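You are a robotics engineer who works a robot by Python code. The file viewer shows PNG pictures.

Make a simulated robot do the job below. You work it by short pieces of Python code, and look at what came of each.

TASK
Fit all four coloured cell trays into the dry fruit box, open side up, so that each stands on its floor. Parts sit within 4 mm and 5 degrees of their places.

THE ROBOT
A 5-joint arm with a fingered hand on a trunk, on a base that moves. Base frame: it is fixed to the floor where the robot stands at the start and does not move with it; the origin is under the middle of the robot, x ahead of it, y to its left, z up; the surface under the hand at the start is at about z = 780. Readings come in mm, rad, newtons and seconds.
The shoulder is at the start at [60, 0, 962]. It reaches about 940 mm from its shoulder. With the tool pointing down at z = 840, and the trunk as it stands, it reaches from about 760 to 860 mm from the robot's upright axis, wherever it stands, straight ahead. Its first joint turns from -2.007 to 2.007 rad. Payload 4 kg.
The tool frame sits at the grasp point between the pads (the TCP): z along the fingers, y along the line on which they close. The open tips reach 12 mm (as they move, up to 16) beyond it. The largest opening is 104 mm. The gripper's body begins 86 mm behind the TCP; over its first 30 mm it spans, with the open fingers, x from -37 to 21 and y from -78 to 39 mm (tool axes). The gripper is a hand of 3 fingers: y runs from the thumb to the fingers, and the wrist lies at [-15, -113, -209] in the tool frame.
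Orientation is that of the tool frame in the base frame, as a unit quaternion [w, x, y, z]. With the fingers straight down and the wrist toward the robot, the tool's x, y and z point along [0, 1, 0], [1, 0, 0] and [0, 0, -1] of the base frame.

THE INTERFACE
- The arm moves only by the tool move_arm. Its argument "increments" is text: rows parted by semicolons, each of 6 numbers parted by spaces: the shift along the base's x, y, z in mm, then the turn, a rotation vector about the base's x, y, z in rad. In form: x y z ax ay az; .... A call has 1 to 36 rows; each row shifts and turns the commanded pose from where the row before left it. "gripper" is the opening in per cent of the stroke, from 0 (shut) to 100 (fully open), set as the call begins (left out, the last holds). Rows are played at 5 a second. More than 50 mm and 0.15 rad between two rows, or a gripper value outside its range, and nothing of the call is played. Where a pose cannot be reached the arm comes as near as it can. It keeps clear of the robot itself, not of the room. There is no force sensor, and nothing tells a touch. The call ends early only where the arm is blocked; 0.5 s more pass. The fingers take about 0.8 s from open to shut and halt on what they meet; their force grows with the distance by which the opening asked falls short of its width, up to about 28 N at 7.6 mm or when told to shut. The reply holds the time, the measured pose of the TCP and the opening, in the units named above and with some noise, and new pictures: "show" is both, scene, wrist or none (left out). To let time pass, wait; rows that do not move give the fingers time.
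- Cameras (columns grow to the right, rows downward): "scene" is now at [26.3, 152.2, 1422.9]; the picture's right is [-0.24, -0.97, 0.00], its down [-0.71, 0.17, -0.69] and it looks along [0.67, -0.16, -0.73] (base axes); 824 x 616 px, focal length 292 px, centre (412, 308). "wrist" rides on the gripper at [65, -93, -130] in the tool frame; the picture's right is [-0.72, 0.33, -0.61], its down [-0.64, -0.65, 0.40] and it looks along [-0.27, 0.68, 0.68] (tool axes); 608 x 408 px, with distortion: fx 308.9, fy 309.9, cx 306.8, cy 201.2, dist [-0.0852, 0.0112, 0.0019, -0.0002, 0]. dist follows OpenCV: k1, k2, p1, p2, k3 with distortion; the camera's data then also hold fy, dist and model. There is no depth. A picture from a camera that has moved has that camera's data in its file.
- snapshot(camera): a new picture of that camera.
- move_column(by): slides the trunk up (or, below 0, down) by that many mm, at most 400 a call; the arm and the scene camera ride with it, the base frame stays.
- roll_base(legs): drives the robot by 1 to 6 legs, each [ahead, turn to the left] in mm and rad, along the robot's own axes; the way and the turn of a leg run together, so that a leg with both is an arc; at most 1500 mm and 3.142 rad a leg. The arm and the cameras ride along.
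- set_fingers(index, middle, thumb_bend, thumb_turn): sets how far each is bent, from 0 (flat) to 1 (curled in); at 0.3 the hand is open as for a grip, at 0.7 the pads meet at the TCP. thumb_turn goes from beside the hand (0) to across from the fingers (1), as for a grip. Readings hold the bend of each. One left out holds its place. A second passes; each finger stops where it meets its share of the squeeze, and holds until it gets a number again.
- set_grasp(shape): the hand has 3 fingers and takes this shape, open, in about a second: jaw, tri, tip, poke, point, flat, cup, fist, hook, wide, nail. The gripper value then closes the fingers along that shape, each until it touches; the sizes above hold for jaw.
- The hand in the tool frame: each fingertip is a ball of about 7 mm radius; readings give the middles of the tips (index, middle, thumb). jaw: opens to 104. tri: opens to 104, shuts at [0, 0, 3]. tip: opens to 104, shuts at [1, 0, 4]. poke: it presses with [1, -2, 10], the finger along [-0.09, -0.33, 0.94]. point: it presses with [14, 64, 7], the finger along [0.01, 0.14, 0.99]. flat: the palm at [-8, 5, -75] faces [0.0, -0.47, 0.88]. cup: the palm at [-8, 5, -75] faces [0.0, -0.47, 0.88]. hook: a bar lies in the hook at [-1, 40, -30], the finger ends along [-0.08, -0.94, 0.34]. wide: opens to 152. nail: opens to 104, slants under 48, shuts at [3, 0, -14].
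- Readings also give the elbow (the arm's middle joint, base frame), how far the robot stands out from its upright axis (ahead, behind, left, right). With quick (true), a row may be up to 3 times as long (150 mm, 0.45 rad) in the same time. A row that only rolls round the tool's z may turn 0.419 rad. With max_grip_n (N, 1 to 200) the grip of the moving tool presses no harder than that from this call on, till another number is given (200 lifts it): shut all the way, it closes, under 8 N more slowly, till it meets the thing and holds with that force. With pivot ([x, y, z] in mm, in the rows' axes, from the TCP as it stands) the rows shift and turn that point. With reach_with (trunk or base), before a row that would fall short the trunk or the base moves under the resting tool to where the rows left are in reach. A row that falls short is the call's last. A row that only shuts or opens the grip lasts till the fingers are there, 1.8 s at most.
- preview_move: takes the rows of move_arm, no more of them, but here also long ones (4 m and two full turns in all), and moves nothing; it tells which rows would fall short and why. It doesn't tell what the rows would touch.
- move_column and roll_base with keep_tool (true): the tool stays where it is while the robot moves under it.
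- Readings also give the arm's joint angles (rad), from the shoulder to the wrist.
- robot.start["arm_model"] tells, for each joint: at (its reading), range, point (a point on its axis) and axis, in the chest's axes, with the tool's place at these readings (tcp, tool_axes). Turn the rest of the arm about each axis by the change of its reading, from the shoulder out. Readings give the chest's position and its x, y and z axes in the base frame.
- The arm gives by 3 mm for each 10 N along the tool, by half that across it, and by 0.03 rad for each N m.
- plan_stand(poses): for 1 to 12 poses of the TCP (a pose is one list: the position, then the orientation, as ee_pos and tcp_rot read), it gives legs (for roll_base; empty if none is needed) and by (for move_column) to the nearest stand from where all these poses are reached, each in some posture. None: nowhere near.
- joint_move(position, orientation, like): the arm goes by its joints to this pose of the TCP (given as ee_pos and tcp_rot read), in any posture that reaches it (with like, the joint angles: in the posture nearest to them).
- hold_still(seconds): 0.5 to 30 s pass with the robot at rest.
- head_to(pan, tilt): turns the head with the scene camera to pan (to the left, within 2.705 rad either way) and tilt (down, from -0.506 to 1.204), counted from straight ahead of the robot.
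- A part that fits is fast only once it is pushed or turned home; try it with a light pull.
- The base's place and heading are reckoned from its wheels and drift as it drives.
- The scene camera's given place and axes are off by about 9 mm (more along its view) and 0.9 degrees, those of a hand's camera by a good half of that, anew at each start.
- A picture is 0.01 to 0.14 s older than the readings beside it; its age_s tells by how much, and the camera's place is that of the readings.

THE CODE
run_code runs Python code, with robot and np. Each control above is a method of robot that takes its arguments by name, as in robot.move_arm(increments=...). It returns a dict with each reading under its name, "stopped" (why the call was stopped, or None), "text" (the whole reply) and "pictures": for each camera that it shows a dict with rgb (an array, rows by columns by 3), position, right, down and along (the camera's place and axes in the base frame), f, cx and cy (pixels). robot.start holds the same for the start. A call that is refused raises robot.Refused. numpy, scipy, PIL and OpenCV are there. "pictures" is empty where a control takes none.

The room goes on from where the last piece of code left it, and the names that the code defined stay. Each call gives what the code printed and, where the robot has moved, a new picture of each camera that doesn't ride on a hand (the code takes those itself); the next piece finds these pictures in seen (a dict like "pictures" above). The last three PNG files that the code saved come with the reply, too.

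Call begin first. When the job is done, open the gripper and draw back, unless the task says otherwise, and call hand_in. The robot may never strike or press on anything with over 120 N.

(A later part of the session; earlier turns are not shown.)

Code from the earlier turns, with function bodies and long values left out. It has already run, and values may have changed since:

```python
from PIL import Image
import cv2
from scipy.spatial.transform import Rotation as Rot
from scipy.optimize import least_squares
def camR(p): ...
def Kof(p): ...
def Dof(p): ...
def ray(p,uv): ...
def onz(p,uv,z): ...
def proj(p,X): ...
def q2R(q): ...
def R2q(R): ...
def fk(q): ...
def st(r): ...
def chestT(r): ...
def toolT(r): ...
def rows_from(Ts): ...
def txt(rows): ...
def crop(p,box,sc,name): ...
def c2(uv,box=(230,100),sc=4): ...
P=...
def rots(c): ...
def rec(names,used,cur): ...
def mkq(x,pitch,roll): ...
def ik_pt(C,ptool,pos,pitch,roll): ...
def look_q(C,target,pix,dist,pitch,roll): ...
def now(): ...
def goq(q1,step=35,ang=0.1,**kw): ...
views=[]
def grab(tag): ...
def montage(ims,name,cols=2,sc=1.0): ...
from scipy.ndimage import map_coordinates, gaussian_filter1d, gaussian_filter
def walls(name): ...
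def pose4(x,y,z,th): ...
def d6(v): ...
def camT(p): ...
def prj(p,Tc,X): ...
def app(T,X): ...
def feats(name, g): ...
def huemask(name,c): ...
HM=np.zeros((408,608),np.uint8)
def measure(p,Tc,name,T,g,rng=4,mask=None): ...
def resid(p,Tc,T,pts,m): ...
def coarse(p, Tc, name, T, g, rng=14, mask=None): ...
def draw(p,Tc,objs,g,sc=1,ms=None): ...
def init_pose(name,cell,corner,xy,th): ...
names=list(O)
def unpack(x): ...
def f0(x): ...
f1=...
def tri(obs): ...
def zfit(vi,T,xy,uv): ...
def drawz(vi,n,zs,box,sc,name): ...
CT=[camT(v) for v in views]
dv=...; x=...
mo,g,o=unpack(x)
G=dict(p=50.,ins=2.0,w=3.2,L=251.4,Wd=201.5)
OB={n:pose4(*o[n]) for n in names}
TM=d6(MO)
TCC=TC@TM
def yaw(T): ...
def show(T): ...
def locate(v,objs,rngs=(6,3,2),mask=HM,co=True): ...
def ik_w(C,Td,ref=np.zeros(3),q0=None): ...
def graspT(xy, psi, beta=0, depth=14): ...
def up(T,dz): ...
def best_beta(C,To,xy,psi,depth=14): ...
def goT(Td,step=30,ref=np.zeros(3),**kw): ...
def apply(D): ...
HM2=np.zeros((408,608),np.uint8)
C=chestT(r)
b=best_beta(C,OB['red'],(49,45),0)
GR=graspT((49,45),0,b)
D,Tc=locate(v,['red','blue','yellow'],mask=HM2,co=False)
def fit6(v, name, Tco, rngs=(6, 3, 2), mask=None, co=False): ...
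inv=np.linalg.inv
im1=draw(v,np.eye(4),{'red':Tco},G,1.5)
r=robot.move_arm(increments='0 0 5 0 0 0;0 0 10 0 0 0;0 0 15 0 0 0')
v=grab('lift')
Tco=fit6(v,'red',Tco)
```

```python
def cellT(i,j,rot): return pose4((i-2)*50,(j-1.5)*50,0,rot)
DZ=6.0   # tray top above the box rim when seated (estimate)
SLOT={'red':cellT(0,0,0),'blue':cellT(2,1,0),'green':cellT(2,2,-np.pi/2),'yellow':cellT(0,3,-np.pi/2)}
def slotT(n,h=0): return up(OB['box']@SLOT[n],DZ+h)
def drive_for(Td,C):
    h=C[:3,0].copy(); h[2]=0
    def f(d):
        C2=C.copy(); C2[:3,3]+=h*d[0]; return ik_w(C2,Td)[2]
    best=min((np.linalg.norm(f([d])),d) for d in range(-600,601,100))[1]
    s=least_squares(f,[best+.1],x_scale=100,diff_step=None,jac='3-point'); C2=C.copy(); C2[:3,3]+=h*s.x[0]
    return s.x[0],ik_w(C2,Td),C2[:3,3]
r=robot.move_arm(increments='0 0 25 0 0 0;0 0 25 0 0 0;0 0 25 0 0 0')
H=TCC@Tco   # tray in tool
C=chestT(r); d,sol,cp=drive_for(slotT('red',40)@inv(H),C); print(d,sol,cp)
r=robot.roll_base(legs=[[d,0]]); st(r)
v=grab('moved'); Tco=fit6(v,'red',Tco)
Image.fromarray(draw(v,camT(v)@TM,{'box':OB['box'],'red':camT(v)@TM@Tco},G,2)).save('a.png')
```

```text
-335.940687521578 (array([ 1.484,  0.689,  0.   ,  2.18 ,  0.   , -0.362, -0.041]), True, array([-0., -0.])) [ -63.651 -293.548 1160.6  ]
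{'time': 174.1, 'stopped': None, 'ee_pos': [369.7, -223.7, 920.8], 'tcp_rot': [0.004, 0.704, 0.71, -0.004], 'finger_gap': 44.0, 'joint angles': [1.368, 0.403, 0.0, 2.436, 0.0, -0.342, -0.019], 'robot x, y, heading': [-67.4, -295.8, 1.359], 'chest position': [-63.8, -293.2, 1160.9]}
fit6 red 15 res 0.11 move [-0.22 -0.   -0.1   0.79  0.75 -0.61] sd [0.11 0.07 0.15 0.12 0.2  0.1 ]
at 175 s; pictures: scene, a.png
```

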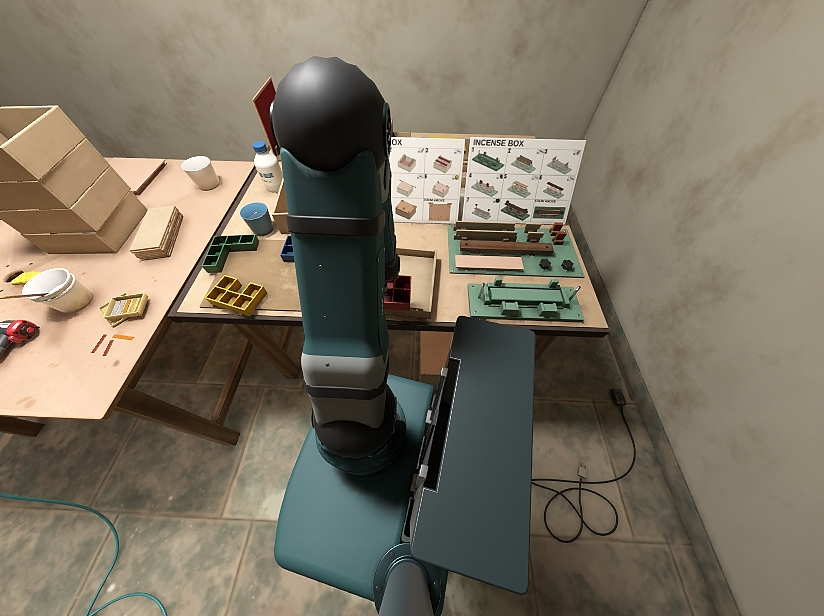

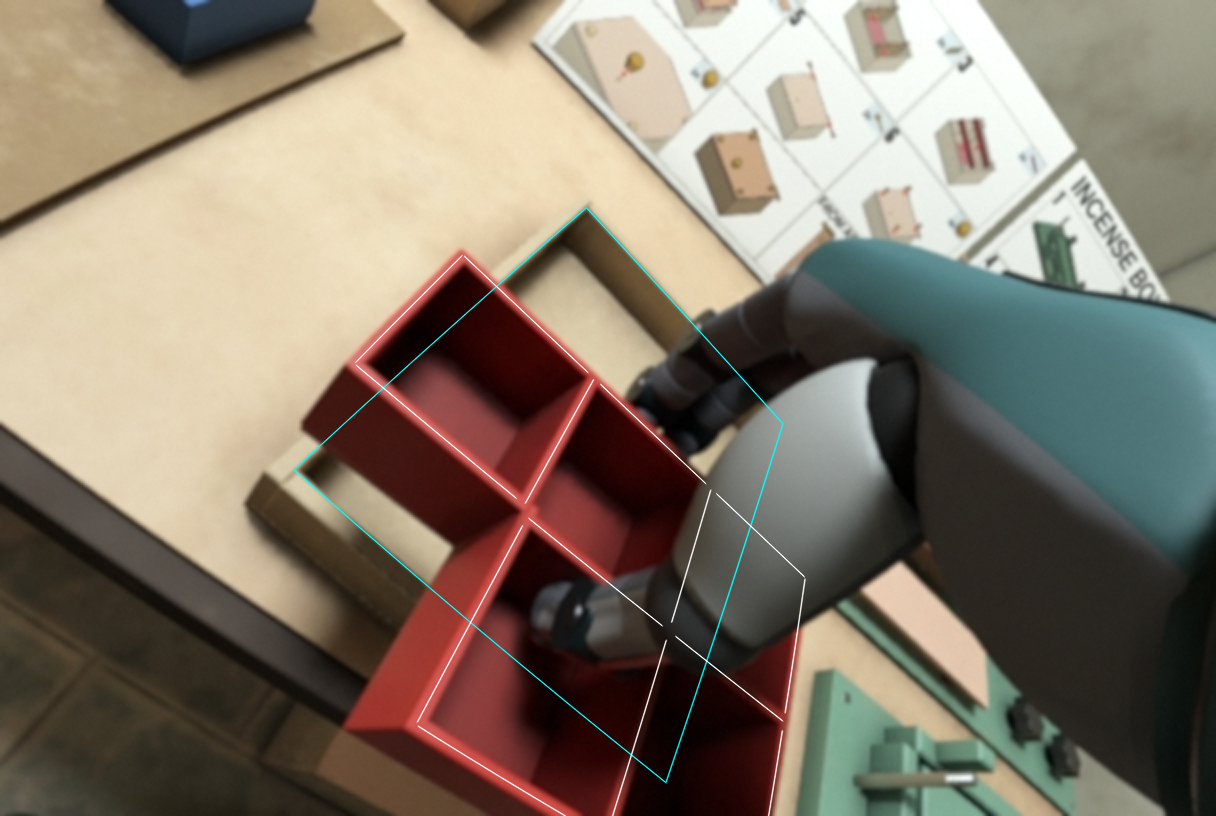

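```python
G['t']=8.0; G['h']=38.
_feats_old=feats
def feats(name,g):
    if name!='box': return _feats_old(name,g)
    pts=[];ns=[]
    for k,sg in [(0,1),(g.get('t',8),-1)]:
        for d,h,l in [((1,0),g['L']/2,g['Wd']/2),((-1,0),g['L']/2,g['Wd']/2),((0,1),g['Wd']/2,g['L']/2),((0,-1),g['Wd']/2,g['L']/2)]:
            d=np.array(d,float);t=np.array([-d[1],d[0]])
            for s in np.linspace(-.92,.92,16): pts.append(np.r_[d*(h+k)+t*l*s,0]); ns.append(np.r_[d*sg,0])
    return np.array(pts),np.array(ns)
def silhouette(v,Tc,name,T,grow=7):
    m=np.zeros(v['rgb'].shape[:2],np.uint8)
    for (i,j) in P[name]:
        X=np.array([[i*50+a,j*50+b,z] for a in(-25,0,25) for b in(-25,0,25) for z in (0,-G['h'])]); u=prj(v,Tc,app(T,X)); u=u[u[:,0]>-900]
        if len(u)>2: cv2.fillConvexPoly(m,cv2.convexHull(np.round(u).astype(np.int32)),1)
    return cv2.dilate(m,np.ones((2*grow+1,2*grow+1),np.uint8))
def heldmask(v,name,Tco): return HM2|silhouette(v,np.eye(4),name,Tco)
# wall thickness from the early views
Tb0=pose4(*o['box']); g0=dict(G); g0.update(L=g['L'],Wd=g['Wd'])
for vi in (6,7,12,15,16,17):
    Tc=CT[vi]@TM@d6(dv[vi]); m=measure(views[vi],Tc,'box',Tb0,g0,rng=3,mask=HM); m=m[m[:,0]>=64]
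    if len(m)>3:
        s=least_squares(lambda t:resid(views[vi],Tc,Tb0,feats('box',{**g0,'t':t[0]})[0],m),[8.],loss='soft_l1'); print(vi,len(m),s.x,np.std(s.fun))
H=TCC@Tco
Td=slotT('red',85)@inv(H); Td[:3,3]+=[30,-85,0]
r=now(); C=chestT(r); q=np.array(r['joint angles']); q1,ok=ik_pt(C,np.zeros(3),Td[:3,3],q[1]+q[3]+q[5],q[6]); r=goq(q1)
v=grab('side'); Tco=fit6(v,'red',Tco); D,Tc=locate(v,['box'],mask=heldmask(v,'red',Tco),co=False)
Image.fromarray(draw(v,Tc,{'box':D@OB['box'],'red':Tc@Tco},G,2)).save('a.png')
```

```text
6 8 [7.871] 0.06309223699276613
7 5 [7.829] 0.02371836650403829
12 9 [8.776] 0.028131306864095613
fit6 red 14 res 0.06 move [-0.12  0.    0.11 -0.17 -0.19 -0.69] sd [0.12 0.07 0.18 0.18 0.19 0.11]
locate {'box': 16} shift [1.127 0.139] deg 0.19 cam [-0.     0.     0.     0.428 -0.324  0.596] res 0.06
at 178 s; pictures: scene, a.png
```

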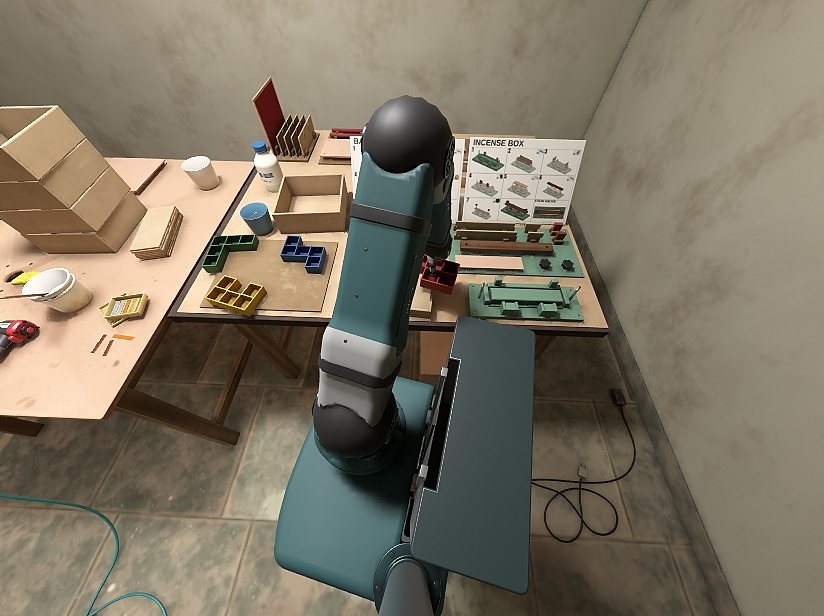

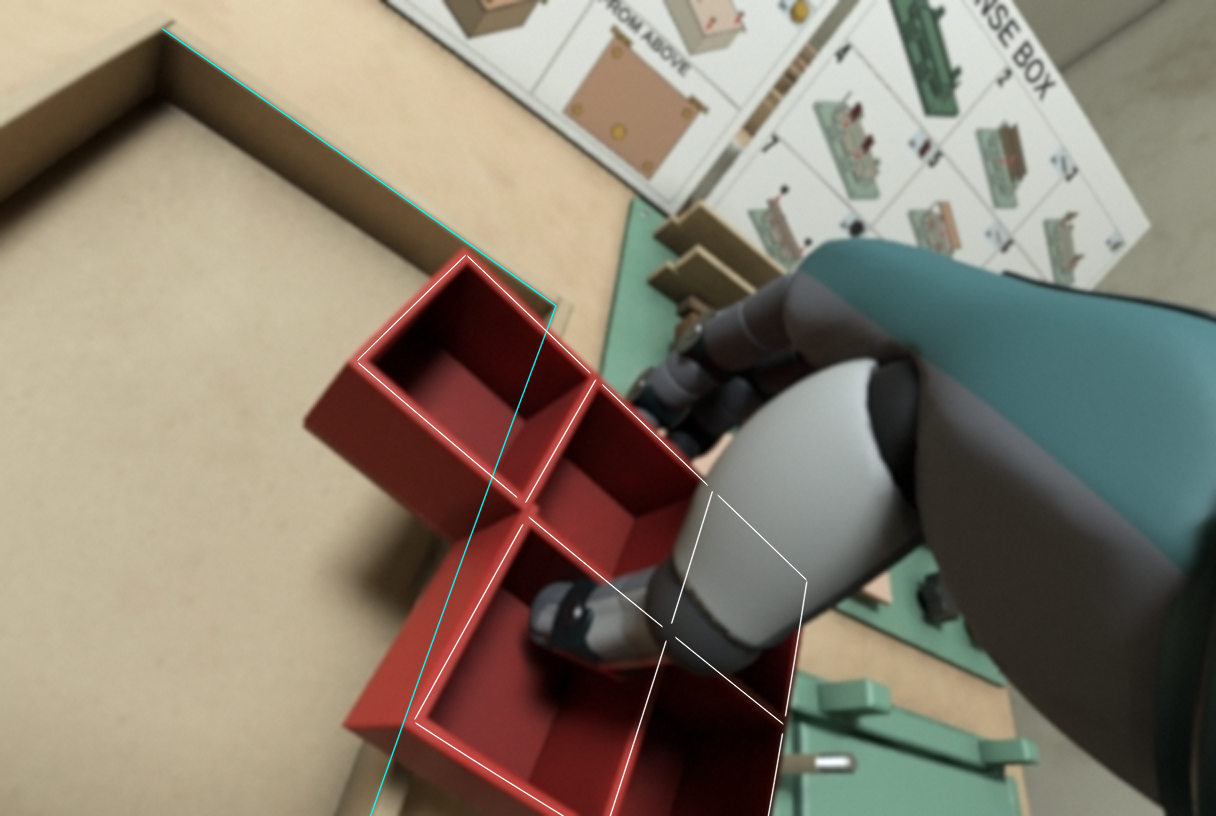

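```python
apply(D)
H=TCC@Tco
r=goT(slotT('red',60)@inv(H))
for i in range(4):
    v=grab('hover'); Tco=fit6(v,'red',Tco); print(v['r']['time'],v['r']['finger_gap'],v['r']['fingertips'],show(TCC@Tco)); robot.hold_still(seconds=2)
D,Tc=locate(v,['box'],mask=heldmask(v,'red',Tco),co=False)
print('tray in slot',show(inv(D@slotT('red'))@Tc@Tco))
Image.fromarray(draw(v,Tc,{'box':D@OB['box'],'red':Tc@Tco},G,2)).save('a.png')
```

```text
fit6 red 14 res 0.07 move [ 0.19 -0.54 -0.02 -0.76  0.49  1.77] sd [0.13 0.07 0.12 0.12 0.22 0.11]
180.6 42.8 [[7.8, 28.0, 4.0], [-10.8, 29.5, 4.4], [-0.5, -32.5, 2.4]] [ -48.753  -49.895  -10.843 -178.738   -0.37    88.853]
fit6 red 14 res 0.06 move [-0.36  1.36  0.03 -0.76 -0.43 -1.22] sd [0.13 0.06 0.12 0.13 0.23 0.11]
183.1 43.5 [[5.9, 28.4, 4.3], [-10.4, 28.8, 2.6], [-0.1, -32.0, 2.6]] [ -46.779  -51.176  -11.248 -179.504    0.037   90.079]
fit6 red 14 res 0.06 move [-0.    0.    0.02  0.01 -0.04  0.02] sd [0.13 0.06 0.12 0.13 0.22 0.11]
185.6 43.5 [[5.9, 28.4, 4.3], [-10.4, 28.8, 2.6], [-0.1, -32.0, 2.6]] [ -46.785  -51.168  -11.241 -179.492    0.079   90.062]
fit6 red 14 res 0.06 move [ 0.   -0.01 -0.03 -0.03  0.02 -0.04] sd [0.13 0.06 0.12 0.13 0.23 0.11]
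188.2 43.5 [[5.9, 28.4, 4.3], [-10.4, 28.8, 2.6], [-0.1, -32.0, 2.6]] [ -46.779  -51.192  -11.245 -179.519    0.056   90.098]
locate {'box': 25} shift [ 1.26  -0.908] deg 0.12 cam [-0.     0.    -0.     0.354 -0.376  0.562] res 0.05
tray in slot [ 3.266  1.474 63.982 -1.684  0.134  0.098]
at 190 s; pictures: scene, a.png
```

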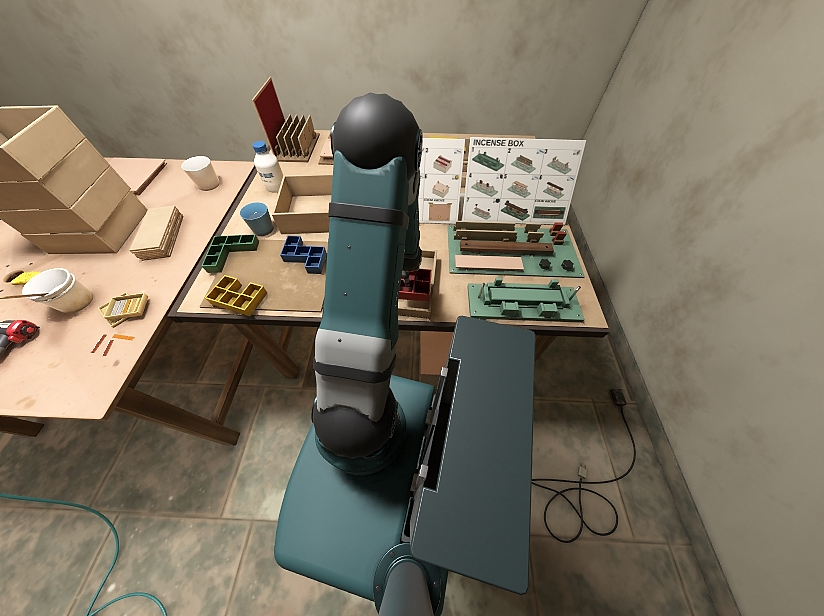

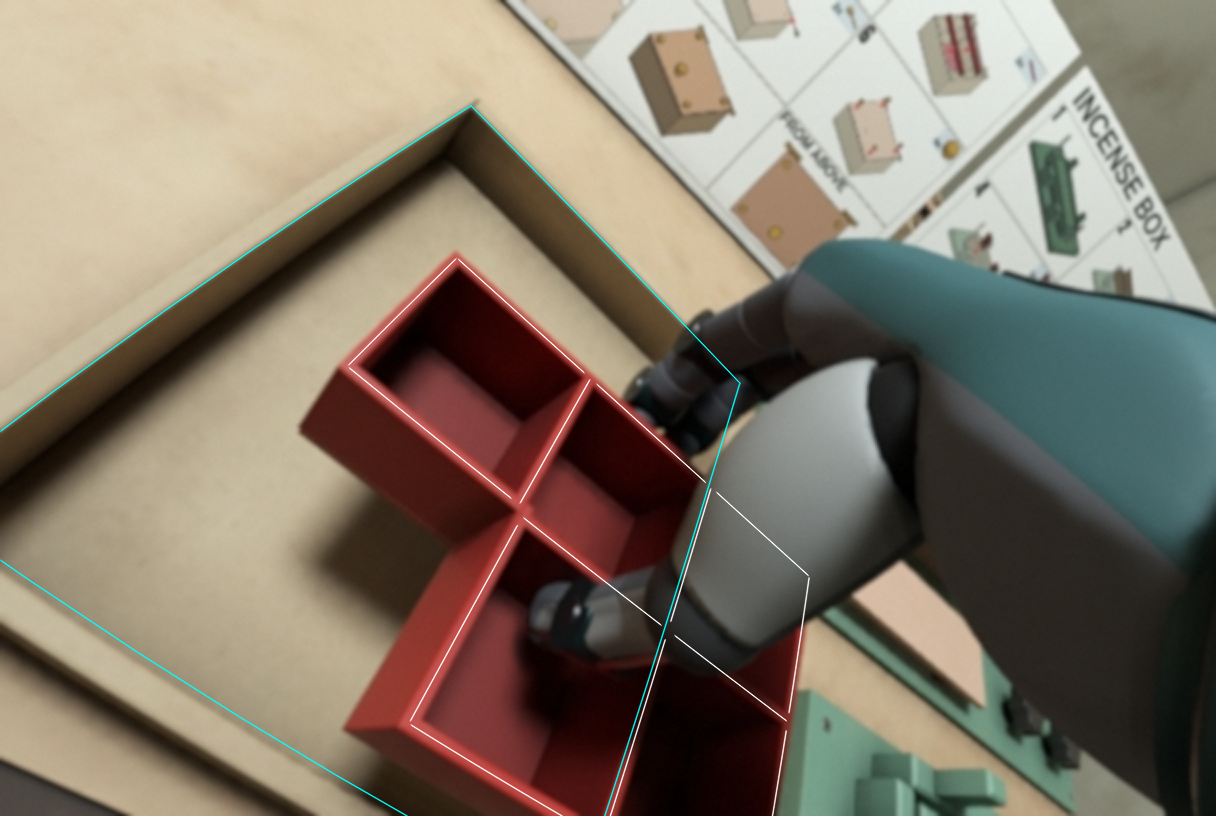

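```python
CEN={n:np.r_[np.mean(P[n],0)*50,0] for n in P}
PLACED=[]
def sense(name,tag='s',rngs=(5,2.5,2),verbose=True):
    global Tco,Tc,D,v,REL
    v=grab(tag); Tco=fit6(v,name,Tco,rngs=(7,3,2))
    D,Tc=locate(v,['box']+PLACED,mask=heldmask(v,name,Tco),co=False,rngs=rngs)
    tray=Tc@Tco; B=D@OB['box']; S=D@slotT(name)
    cb=CEN[name]+[0,0,-G['h']]
    e=B[:3,:3].T@(app(tray,cb)[0]-app(S,cb)[0]); a=np.degrees(Rot.from_matrix(B[:3,:3].T@tray[:3,:3]@S[:3,:3].T@B[:3,:3]).as_rotvec())
    REL=np.r_[e,a]; print('>> t',v['r']['time'],'off(box axes)',e.round(2),'deg',a.round(2),'tcp',v['r']['ee_pos'],'gap',v['r']['finger_gap'])
    return REL
def steer(name,off,ang=(0,0,0),step=8,gain=1.):
    r=v['r']; C=chestT(r); q0=np.array(r['joint angles']); T0=C@fk(q0)
    tray=Tc@Tco; B=D@OB['box']; S=D@slotT(name); cb=CEN[name]+[0,0,-G['h']]
    Rd=B[:3,:3]@Rot.from_rotvec(np.radians(ang)).as_matrix()@B[:3,:3].T@S[:3,:3]
    des=np.eye(4); des[:3,:3]=Rd; des[:3,3]=app(S,cb)[0]+B[:3,:3]@np.array(off,float)-Rd@cb
    Hh=TCC@Tco; tool=Tc@inv(TCC)
    Td=T0@inv(tool)@des@inv(Hh)
    q1,ok,tilt=ik_w(C,Td,app(Hh,cb)[0],q0); assert ok,q1
    T1=C@fk(q1); dist=np.linalg.norm(T1[:3,3]-T0[:3,3]); n=int(max(np.ceil(dist/step),np.ceil(np.abs(q1-q0).max()/.05),1))
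    Ts=[]
    for t in np.linspace(0,1,n+1):
        Ts.append(C@fk(q0+(q1-q0)*t))
    print('steer d',(T1[:3,3]-T0[:3,3]).round(2),'left tilt',tilt.round(2))
    r=robot.move_arm(increments=txt(rows_from(Ts)))
    if r['stopped']: print('STOPPED',r['text'])
    return r
def pic(name,fn='a.png',sc=2):
    im=draw(v,Tc,{**{n:D@OB[n] for n in ['box']+PLACED},name:Tc@Tco},G,sc)
    if fn: Image.fromarray(im).save(fn)
    return im
apply(D)
sense('red'); steer('red',(4,4,46)); sense('red'); steer('red',(4,4,38)); sense('red'); pic('red');
```

```text
fit6 red 14 res 0.06 move [ 0.13 -0.54 -0.12  1.29  0.29  0.21] sd [0.13 0.06 0.12 0.13 0.22 0.11]
locate {'box': 25} shift [0.026 0.003] deg 0.0 cam [-0.    -0.    -0.     0.358 -0.378  0.565] res 0.05
>> t 190.7 off(box axes) [ 3.02  0.7  62.59] deg [-0.39  0.43  0.31] tcp [437.5, -282.6, 877.3] gap 43.2
steer d [  1.01   2.87 -16.39] left tilt [ 0.04 -0.  ]
fit6 red 13 res 0.05 move [-0.01 -0.01  0.07 -0.08 -0.02 -0.01] sd [0.13 0.07 0.18 0.23 0.22 0.12]
locate {'box': 26} shift [-0.639  0.505] deg -0.09 cam [ 0.    -0.     0.     0.266 -0.296  0.432] res 0.04
>> t 192.4 off(box axes) [ 4.13  5.08 44.91] deg [-0.02 -0.19  0.  ] tcp [439.6, -279.5, 861.4] gap 43.1
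steer d [-0.12 -1.05 -6.99] left tilt [-0.1   0.01]
fit6 red 13 res 0.06 move [ 0.03 -0.01 -0.03 -0.01 -0.04  0.01] sd [0.13 0.07 0.19 0.23 0.23 0.12]
locate {'box': 25} shift [-2.931  0.466] deg -0.01 cam [ 0.    -0.    -0.     0.324 -0.353  0.525] res 0.05
>> t 193.4 off(box axes) [ 6.41  4.01 37.16] deg [-0.09 -0.15 -0.  ] tcp [439.7, -279.8, 854.0] gap 43.1
at 193 s; pictures: scene, a.png
```

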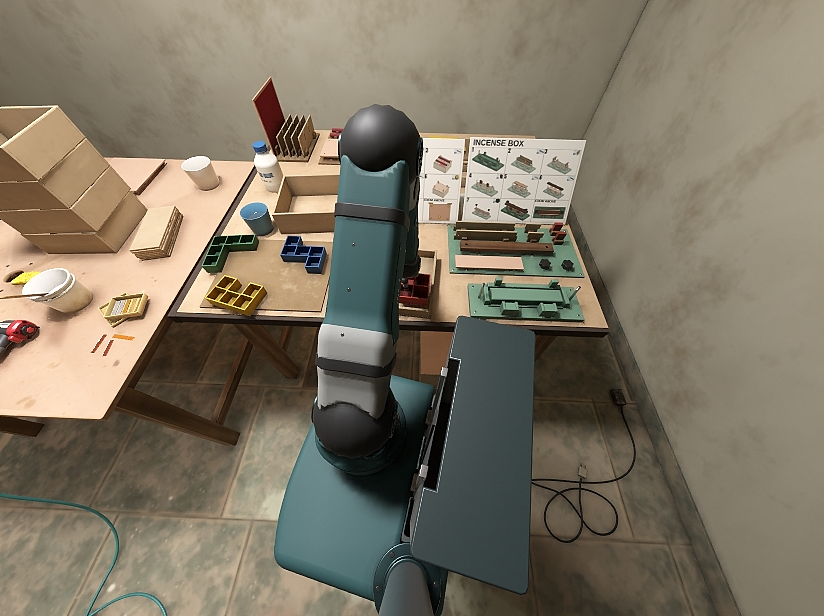

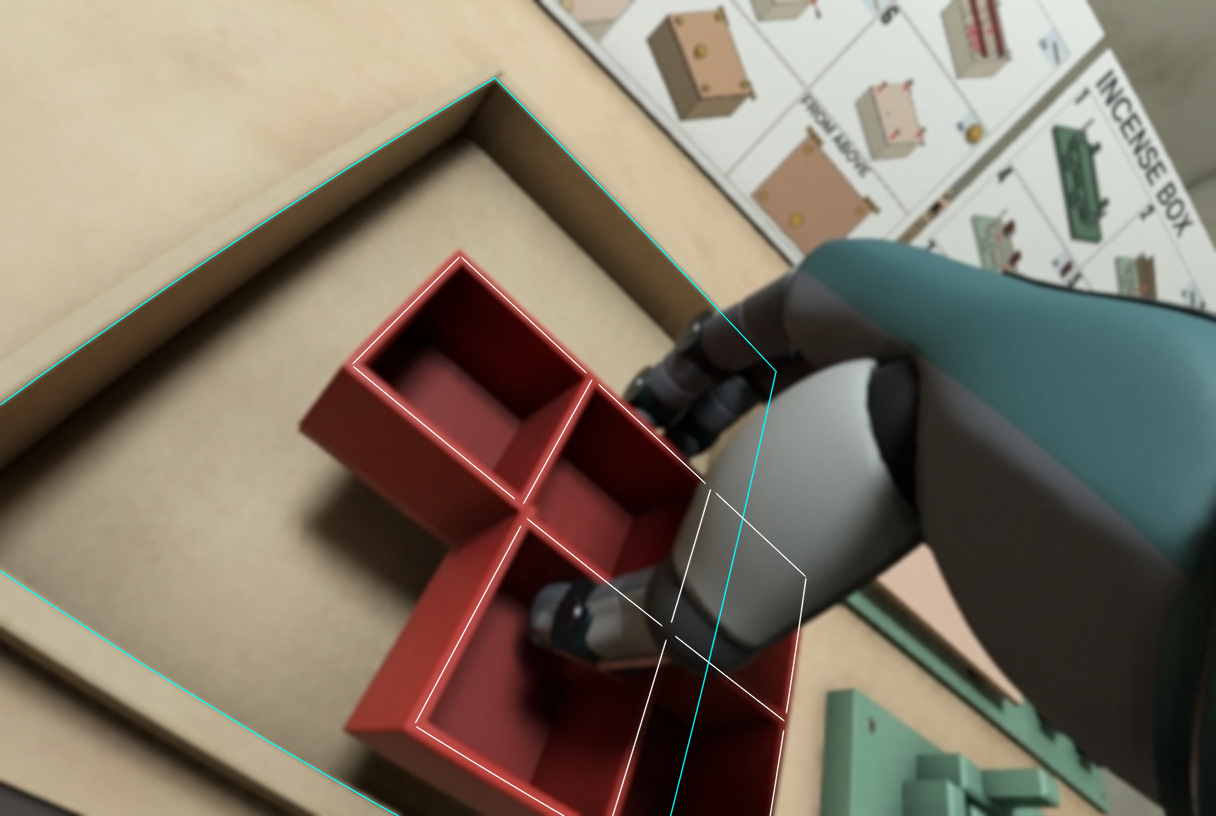

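```python
_measure_old=measure
def measure(p,Tc,name,T,g,rng=4,mask=None):
    if name!='box': return _measure_old(p,Tc,name,T,g,rng,mask)
    pts,ns=feats(name,g); img=p['rgb'].astype(float); S=img.mean(2); H,W=S.shape; out=[]
    for k,(x,n) in enumerate(zip(pts,ns)):
        t=np.array([-n[1],n[0],0]); uv=prj(p,Tc,app(T,[x,x+t*4,x-t*4,x+n]))
        if (uv<-900).any(): continue
        u0=uv[0]; tv=uv[1]-uv[2]; hl=np.linalg.norm(tv)/2; tv/=2*hl; nv=np.array([-tv[1],tv[0]]); sc=(uv[3]-u0)@nv
        if sc<0: nv=-nv; sc=-sc
        if not(8<u0[0]<W-8 and 8<u0[1]<H-8): continue
        if mask is not None and mask[int(u0[1]),int(u0[0])]: continue
        side=-(Tc[:3,3]-app(T,x)[0])@(T[:3,:3]@n)
        if k>=64 and side<8: continue
        ts=np.arange(-(rng+3),rng+3.01,.25); al=np.linspace(-hl,hl,11)
        Q=u0+ts[:,None,None]*nv+al[None,:,None]*tv
        pr=map_coordinates(S,[Q[...,1],Q[...,0]],order=1,mode='nearest').mean(1); gr=gaussian_filter1d(pr,2,order=1)*4
        i=np.where(np.abs(ts)<=rng,gr,-1e9).argmax()
        if gr[i]<(6 if side>8 else 3) or abs(ts[i])>rng-.3: continue
        den=gr[i-1]-2*gr[i]+gr[i+1]; t0=ts[i]+(.25*np.clip(.5*(gr[i-1]-gr[i+1])/den,-1,1) if den<0 else 0)
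        c=u0+nv*(t0+2.5); col=img[int(np.clip(round(c[1]),0,H-1)),int(np.clip(round(c[0]),0,W-1))]
        if not huemask(name,col): continue
        out.append((k,*(u0+nv*t0),*nv,gr[i]))
    return np.array(out).reshape(-1,6)
for vv in views[-3:]:
    D,Tc=locate(vv,['box'],mask=heldmask(vv,'red',Tco),co=False,rngs=(5,3,2))
    print(show(inv(D@slotT('red'))@Tc@Tco))
m=measure(v,Tc,'box',D@OB['box'],G,rng=3,mask=heldmask(v,'red',Tco)); print(np.c_[m[:,0],m[:,5],resid(v,Tc,D@OB['box'],feats('box',G)[0],m)].round(2).tolist())
im=cv2.resize(v['rgb'],None,fx=5,fy=5,interpolation=cv2.INTER_CUBIC)
for u in m[:,1:3]: cv2.circle(im,tuple(np.round((u+.5)*5-.5).astype(int)),3,(255,0,0),-1)
for u in prj(v,Tc,app(D@OB['box'],feats('box',G)[0])): cv2.circle(im,tuple(np.round((u+.5)*5-.5).astype(int)),2,(0,255,255),-1)
Image.fromarray(im).crop((0,1200,1300,2040)).save('a.png')
```

```text
locate {'box': 33} shift [-2.78   0.236] deg -0.06 cam [-0.222  0.125  0.237 -1.629 -3.885 -0.191] res 0.09
[ 6.062  0.823 62.517 -0.424  0.591  0.401]
locate {'box': 26} shift [-0.625  0.501] deg -0.09 cam [ 0.    -0.     0.     0.251 -0.28   0.408] res 0.04
[ 4.031  5.075 44.793 -0.034 -0.23   0.011]
locate {'box': 32} shift [-2.801  0.475] deg -0.03 cam [ 0.067 -0.041 -0.07   0.255 -0.345  0.45 ] res 0.05
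[ 6.193  4.014 37.252 -0.091 -0.147  0.016]
[[5.0, 32.35, 0.0], [6.0, 33.93, -0.03], [7.0, 32.35, -0.03], [8.0, 31.91, -0.05], [9.0, 31.45, -0.04], [10.0, 31.62, -0.04], [11.0, 31.91, -0.07], [12.0, 32.94, 0.01], [13.0, 35.64, 0.02], [14.0, 37.05, 0.11], [15.0, 41.32, 0.18], [18.0, 11.73, 0.4], [19.0, 11.22, 0.16], [20.0, 11.36, -0.02], [21.0, 11.17, -0.2], [22.0, 12.12, -0.3], [23.0, 13.6, -0.56], [24.0, 22.61, 0.57], [32.0, 39.31, 0.28], [33.0, 36.57, 0.04], [34.0, 33.72, 0.03], [35.0, 32.79, -0.02], [36.0, 32.68, -0.03], [37.0, 32.39, -0.11], [38.0, 32.06, -0.17], [39.0, 31.55, -0.08], [40.0, 31.19, -0.09], [41.0, 30.78, -0.12], [42.0, 30.88, -0.08], [43.0, 30.25, 0.02], [44.0, 29.21, 0.15], [45.0, 28.03, 0.22]]
at 193 s; pictures: a.png
```

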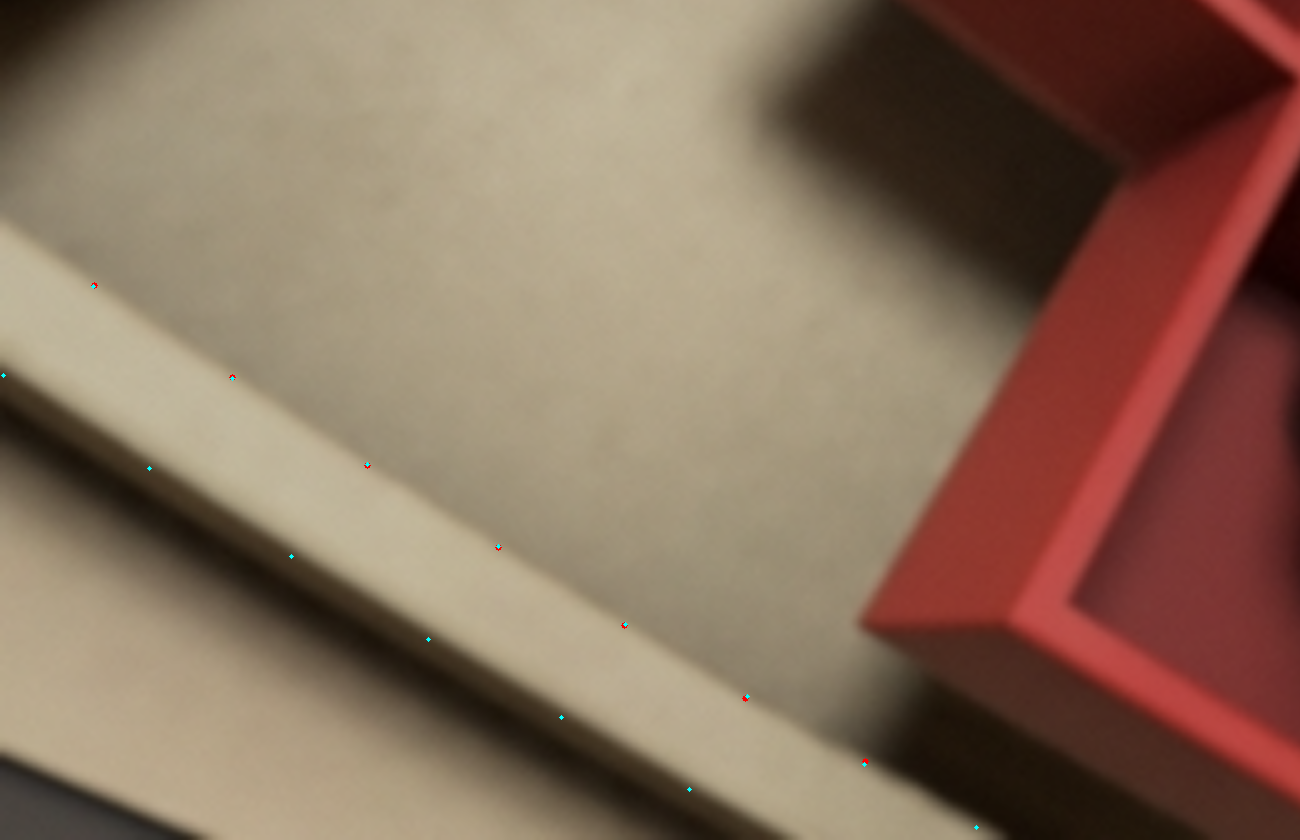

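```python
_measure2=measure
def measure(p,Tc,name,T,g,rng=4,mask=None):
    m=_measure2(p,Tc,name,T,g,rng,mask)
    if name=='box' and len(m): m[:,1:3]+=m[:,3:5]*np.minimum(BIAS*m[:,5]/33,BIAS*1.2)[:,None]
    return m
G['t']=7.
xs=x.copy()
for BIAS in (0.3,):
    mo_,g_,o_=unpack(xs); M=[]
    for vi,vv in enumerate(views[:19]):
        for n in names:
            m=measure(vv,CT[vi]@d6(mo_)@d6(dv[vi]),n,pose4(*o_[n]),g_,rng=2,mask=HM)
            if len(m)>5: M.append((vi,n,m))
    s=least_squares(f1,np.r_[xs,dv.ravel()],loss='soft_l1',x_scale='jac',max_nfev=15)
    print(len(s.fun),np.std(s.fun)*.4,np.median(np.abs(s.fun))*.4); print(unpack(s.x[:30]))
G['L']=252.;G['Wd']=202.
for vv in views[-3:]:
    D,Tc=locate(vv,['box'],mask=heldmask(vv,'red',Tco),co=False,rngs=(10,4,2))
    print(show(inv(D@slotT('red'))@Tc@Tco))
    Tb=fit6(vv,'box',inv(Tc)@D@OB['box'],rngs=(2,2),mask=heldmask(vv,'red',Tco)); print(show(inv(up(SLOT['red'],DZ))@inv(Tb)@Tco))
```

```text
1412 0.1482963827162581 0.06953832027857344
(array([-0.825,  3.202, -3.766,  0.   , -0.003,  0.007]), {'p': np.float64(49.94278765072798), 'ins': np.float64(2.0095038742299454), 'w': 3.2, 'L': np.float64(251.94863814140686), 'Wd': np.float64(201.96658593806657), 't': 7.0, 'h': 38.0}, {'box': array([ 492.469, -244.974,  822.313,   -0.057]), 'green': array([524.488, 326.925, 825.559,   0.141]), 'yellow': array([346.898, 248.006, 825.804,  -0.247]), 'red': array([391.231,  66.666, 825.671,   0.026]), 'blue': array([531.103,  70.35 , 825.765,   0.026])})
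locate {'box': 39} shift [-2.38  -0.123] deg -0.0 cam [-0.599  0.258  0.691 -1.055 -2.241 -0.04 ] res 0.09
[ 5.793  1.186 62.084 -0.469  0.504  0.321]
fit6 box 39 res 0.3 move [-0.12 -0.37  1.1   0.03  0.44  0.11] sd [0.07 0.22 0.55 0.15 0.23 0.07]
[ 5.256  1.773 60.302 -0.5    0.067  0.208]
locate {'box': 37} shift [-2.475  0.327] deg -0.11 cam [-0.492  0.241  0.546 -0.746 -1.353 -0.007] res 0.11
[ 5.775  5.412 43.939 -0.029 -0.143  0.032]
fit6 box 38 res 0.29 move [-0.14 -0.59  1.6   0.1   0.67  0.2 ] sd [0.06 0.22 0.54 0.14 0.24 0.08]
[ 5.116  6.411 41.345 -0.125 -0.814 -0.166]
locate {'box': 37} shift [-2.647  0.283] deg 0.03 cam [-0.111  0.067  0.117  0.57   0.136  0.453] res 0.08
[ 6.023  4.258 37.022 -0.103 -0.178 -0.037]
fit6 box 37 res 0.32 move [-0.11 -0.54  1.38  0.09  0.59  0.18] sd [0.07 0.26 0.62 0.14 0.27 0.09]
[ 5.488  5.165 34.78  -0.189 -0.768 -0.221]
at 193 s; pictures: none, as the robot has not moved
```

```python
def sense(name,tag='s',rngs=(9,4,2)):
    global Tco,Tc,D,v,REL
    v=grab(tag); Tco=fit6(v,name,Tco,rngs=(7,3,2))
    D,Tc=locate(v,['box']+PLACED,mask=heldmask(v,name,Tco),co=False,rngs=rngs)
    tray=Tc@Tco; B=D@OB['box']; S=D@slotT(name)
    cb=CEN[name]+[0,0,-G['h']]
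    e=B[:3,:3].T@(app(tray,cb)[0]-app(S,cb)[0]); a=np.degrees(Rot.from_matrix(B[:3,:3].T@tray[:3,:3]@S[:3,:3].T@B[:3,:3]).as_rotvec())
    REL=np.r_[e,a]; print('>> t',v['r']['time'],'off(box axes)',e.round(2),'deg',a.round(2),'tcp',v['r']['ee_pos'],'gap',v['r']['finger_gap'])
    return REL
apply(D)
sense('red'); steer('red',(3.5,3.5,22)); sense('red'); steer('red',(3,3,6)); sense('red'); pic('red');
```

```text
fit6 red 13 res 0.04 move [-0.01  0.02 -0.01  0.07  0.03  0.02] sd [0.13 0.06 0.18 0.23 0.22 0.11]
locate {'box': 37} shift [ 0.032 -0.016] deg 0.01 cam [-0.093  0.057  0.098  0.765  0.282  0.534] res 0.08
>> t 193.9 off(box axes) [ 6.13  4.26 36.96] deg [-0.03 -0.15 -0.02] tcp [439.7, -279.8, 854.0] gap 43.1
steer d [ -2.58  -0.56 -15.03] left tilt [-0.11  0.01]
fit6 red 13 res 0.06 move [ 0.04 -0.04 -0.02 -0.06 -0.05 -0.01] sd [0.13 0.07 0.18 0.23 0.23 0.12]
locate {'box': 36} shift [0.013 0.314] deg -0.01 cam [-0.402  0.207  0.446 -0.722 -0.695 -0.264] res 0.1
>> t 195.3 off(box axes) [ 2.54  2.95 21.65] deg [-0.13  0.3  -0.04] tcp [435.6, -280.9, 837.5] gap 43.1
steer d [  0.31   0.01 -15.55] left tilt [-0.17  0.02]
fit6 red 13 res 0.05 move [-0.07  0.04  0.06  0.05  0.03 -0.02] sd [0.13 0.07 0.19 0.23 0.22 0.11]
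locate {'box': 36} shift [-0.84   0.968] deg -0.02 cam [-0.475  0.234  0.523 -0.231 -0.71   0.174] res 0.09
>> t 196.5 off(box axes) [3.   3.27 5.73] deg [-0.08 -0.17 -0.09] tcp [436.2, -280.0, 822.7] gap 43.1
at 197 s; pictures: scene, a.png
```

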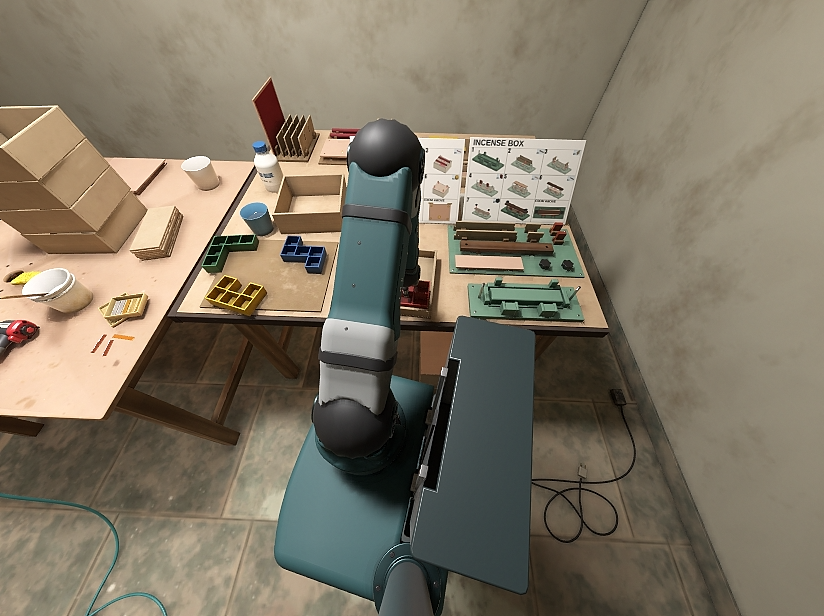

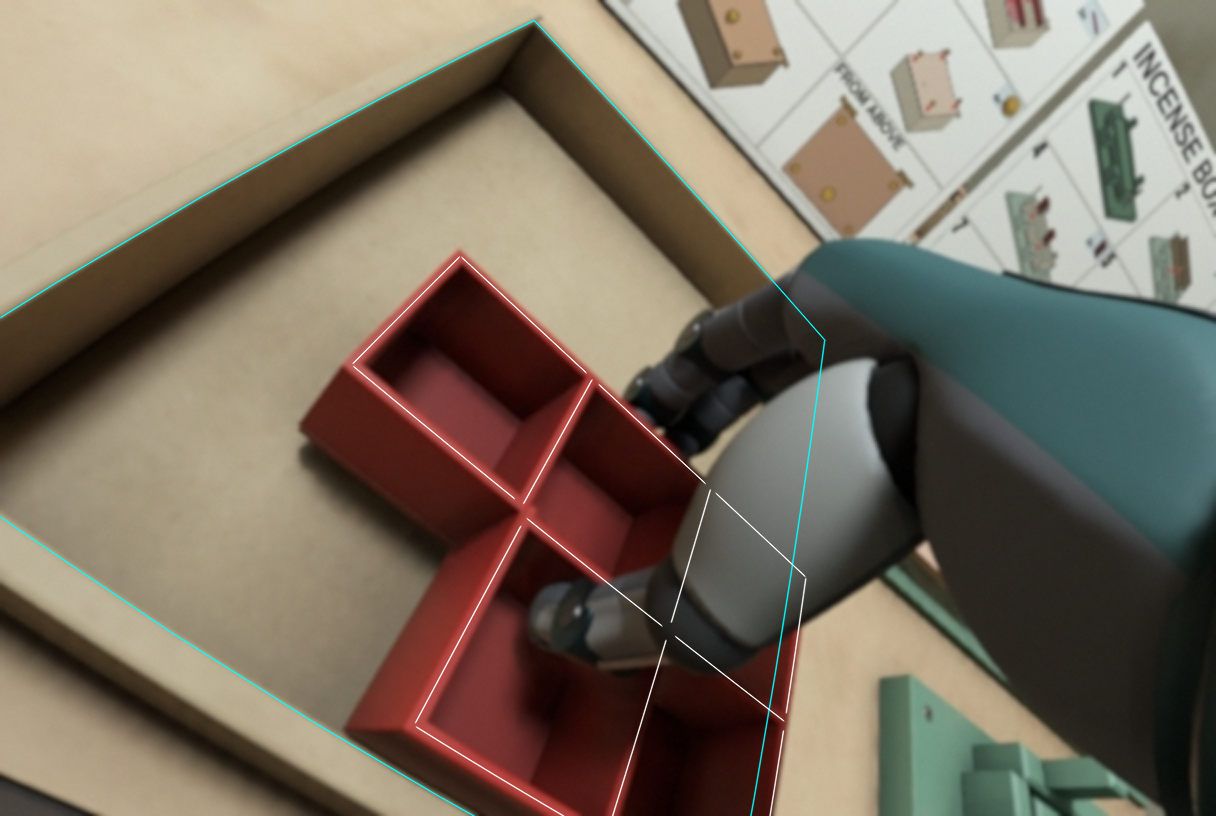

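```python
apply(D); sense('red')
steer('red',(0.3,0,3)); sense('red')
for h in (1,-0.5,-2):
    steer('red',(0,-.4,h)); sense('red')
    if REL[2]>h+1.0: break
pic('red');
```

```text
fit6 red 13 res 0.04 move [ 0.03  0.   -0.03  0.02  0.04  0.02] sd [0.13 0.07 0.18 0.23 0.23 0.12]
locate {'box': 36} shift [ 0.018 -0.014] deg 0.01 cam [-0.461  0.23   0.505 -0.27  -0.609  0.087] res 0.09
>> t 197.0 off(box axes) [2.98 3.3  5.73] deg [-0.07 -0.13 -0.08] tcp [436.2, -280.0, 822.7] gap 43.1
steer d [-2.84 -2.92 -2.82] left tilt [-0.38  0.05]
fit6 red 14 res 0.11 move [ 0.03 -0.03 -0.2   0.31  0.04  0.07] sd [0.15 0.07 0.15 0.13 0.23 0.12]
locate {'box': 35} shift [0.312 0.22 ] deg -0.01 cam [-0.324  0.173  0.338 -0.456 -0.642 -0.075] res 0.08
>> t 198.1 off(box axes) [0.83 0.27 2.47] deg [-0.3  -0.17  0.44] tcp [433.0, -284.1, 820.1] gap 43.1
steer d [-0.76 -0.89 -1.5 ] left tilt [-0.06  0.01]
fit6 red 14 res 0.11 move [-0.04  0.01 -0.02  0.02  0.07 -0.04] sd [0.15 0.07 0.15 0.13 0.23 0.12]
locate {'box': 34} shift [ 0.107 -0.174] deg 0.06 cam [-0.387  0.199  0.423 -0.946 -0.499 -0.552] res 0.09
>> t 199.1 off(box axes) [-0.51 -0.22  1.23] deg [ 0.04  0.44 -0.16] tcp [433.1, -284.7, 818.7] gap 43.1
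steer d [ 0.29 -0.09 -1.59] left tilt [-0.09  0.01]
fit6 red 14 res 0.14 move [ 0.04  0.02 -0.09  0.11 -0.06  0.05] sd [0.14 0.07 0.15 0.15 0.25 0.12]
locate {'box': 33} shift [ 1.212 -1.199] deg -0.08 cam [-0.163  0.096  0.169  0.169  0.072  0.119] res 0.08
>> t 200.1 off(box axes) [ 0.14 -0.74 -0.36] deg [ 0.07 -0.13 -0.2 ] tcp [432.7, -285.4, 816.4] gap 43.1
steer d [-0.07  0.46 -1.7 ] left tilt [-0.02  0.  ]
fit6 red 14 res 0.1 move [ 0.08 -0.08  0.01 -0.08 -0.06  0.  ] sd [0.14 0.07 0.13 0.14 0.23 0.11]
locate {'box': 31} shift [ 1.257 -1.734] deg 0.05 cam [-0.127  0.075  0.131  1.046  1.03   0.368] res 0.07
>> t 201.3 off(box axes) [-0.74  0.12 -2.72] deg [-0.17 -0.37  0.07] tcp [432.6, -283.3, 815.7] gap 43.1
at 201 s; pictures: scene, a.png
```

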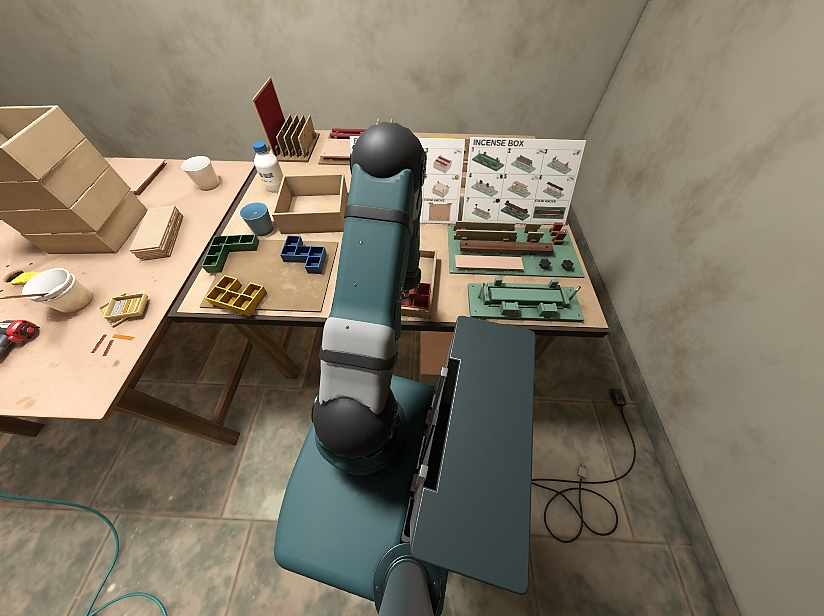

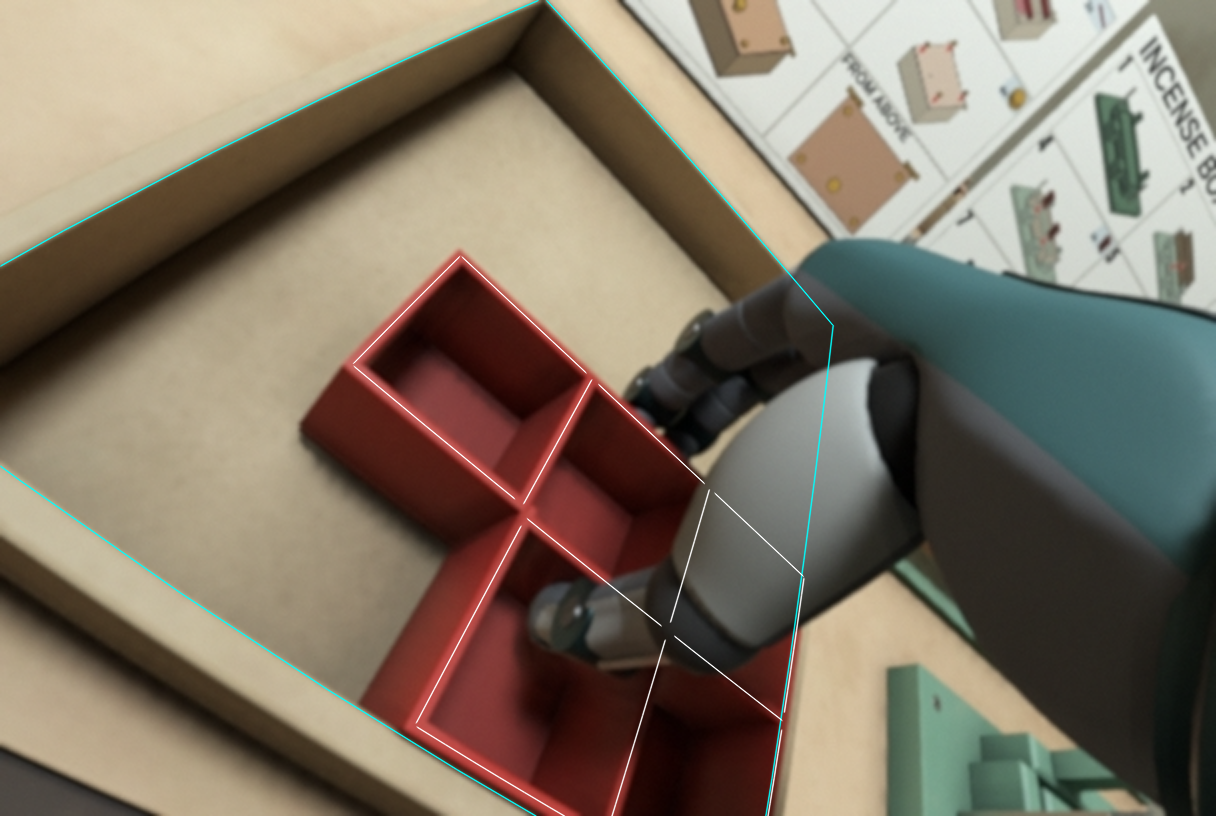

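```python
for h in (-3.8,-5,-6.2):
    steer('red',(0,-.5,h)); sense('red')
    if REL[2]>h+0.8: break
pic('red');
```

```text
steer d [ 0.87 -0.72 -1.21] left tilt [-0.15  0.02]
fit6 red 14 res 0.11 move [-0.02 -0.01  0.03  0.3   0.01 -0.07] sd [0.14 0.07 0.14 0.14 0.23 0.11]
locate {'box': 31} shift [ 0.335 -1.305] deg -0.08 cam [-0.176  0.101  0.185 -0.566 -0.537 -0.226] res 0.08
>> t 202.3 off(box axes) [ 0.59 -0.71 -2.77] deg [0.14 0.32 0.13] tcp [433.9, -285.2, 815.1] gap 43.1
at 202 s; pictures: scene, a.png
```

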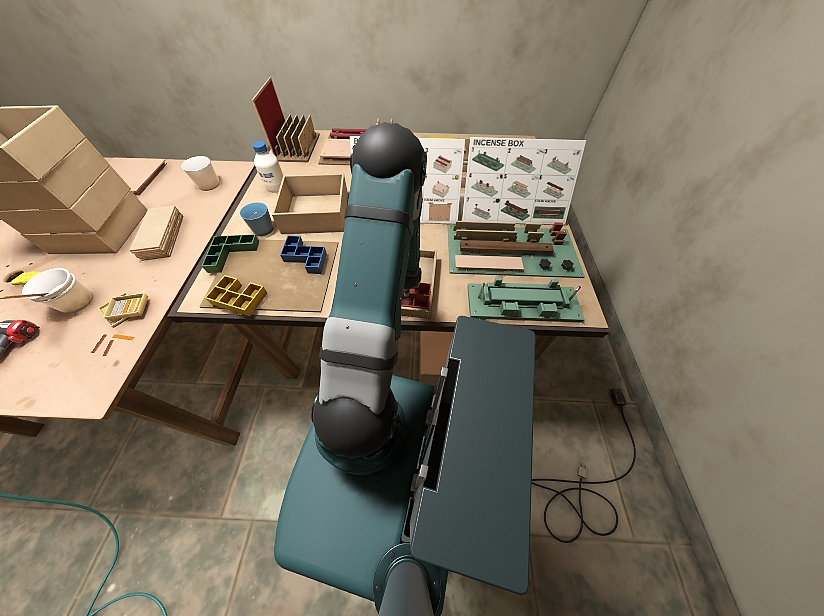

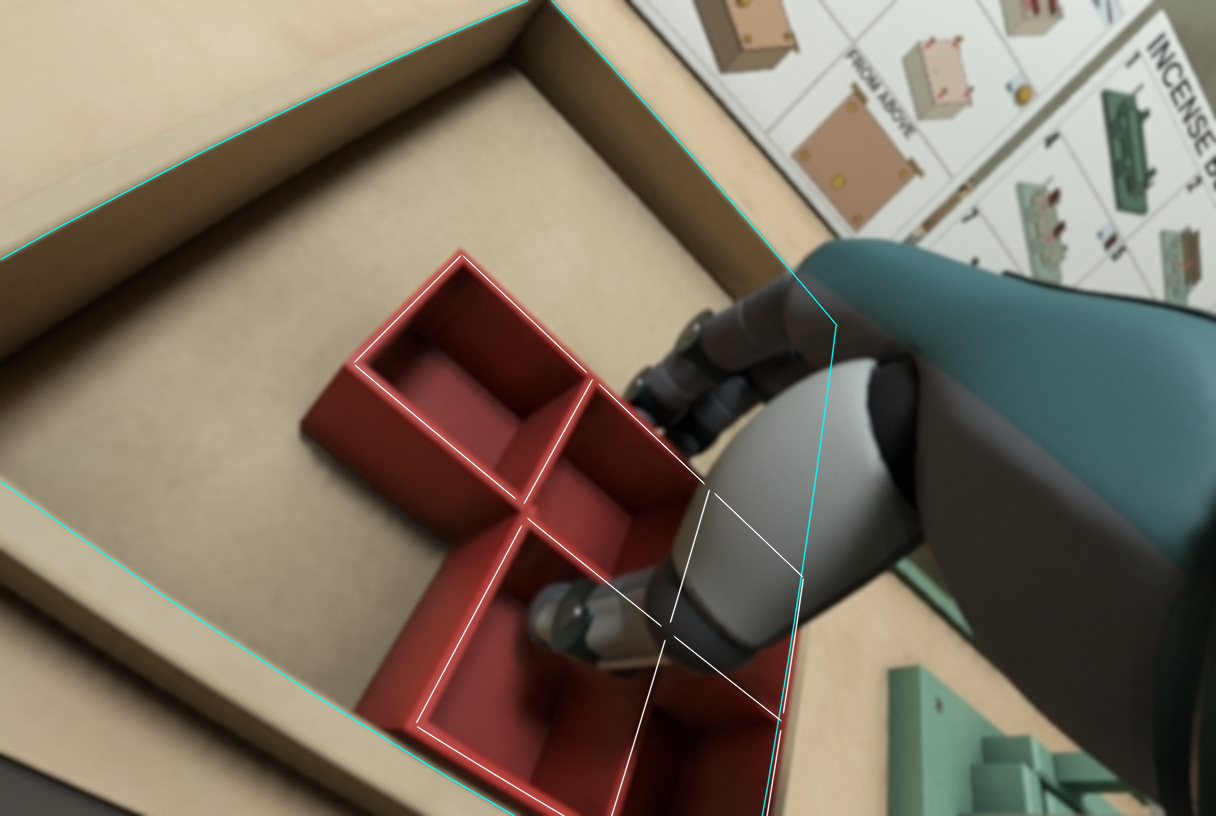

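```python
for k in range(2):
    robot.move_arm(increments='0 0 -0.8 0 0 0'); sense('red')
pic('red');
```

```text
fit6 red 14 res 0.12 move [-0.   -0.11 -0.01  0.23 -0.02  0.06] sd [0.14 0.07 0.14 0.14 0.24 0.12]
locate {'box': 31} shift [ 0.36  -1.293] deg -0.08 cam [-0.166  0.096  0.175 -0.477 -0.463 -0.187] res 0.06
>> t 203.2 off(box axes) [ 0.74 -0.54 -3.16] deg [0.37 0.29 0.21] tcp [433.9, -284.6, 814.9] gap 43.1
fit6 red 15 res 0.1 move [ 0.01 -0.04  0.47 -0.04 -0.09 -0.44] sd [0.14 0.07 0.13 0.1  0.22 0.11]
locate {'box': 32} shift [ 0.241 -0.756] deg -0.05 cam [-0.801  0.294  0.966 -1.448 -1.383 -0.485] res 0.08
>> t 204.2 off(box axes) [ 0.64 -0.85 -3.06] deg [ 0.32  0.24 -0.26] tcp [433.7, -284.8, 814.4] gap 43.7
at 204 s; pictures: scene, a.png
```

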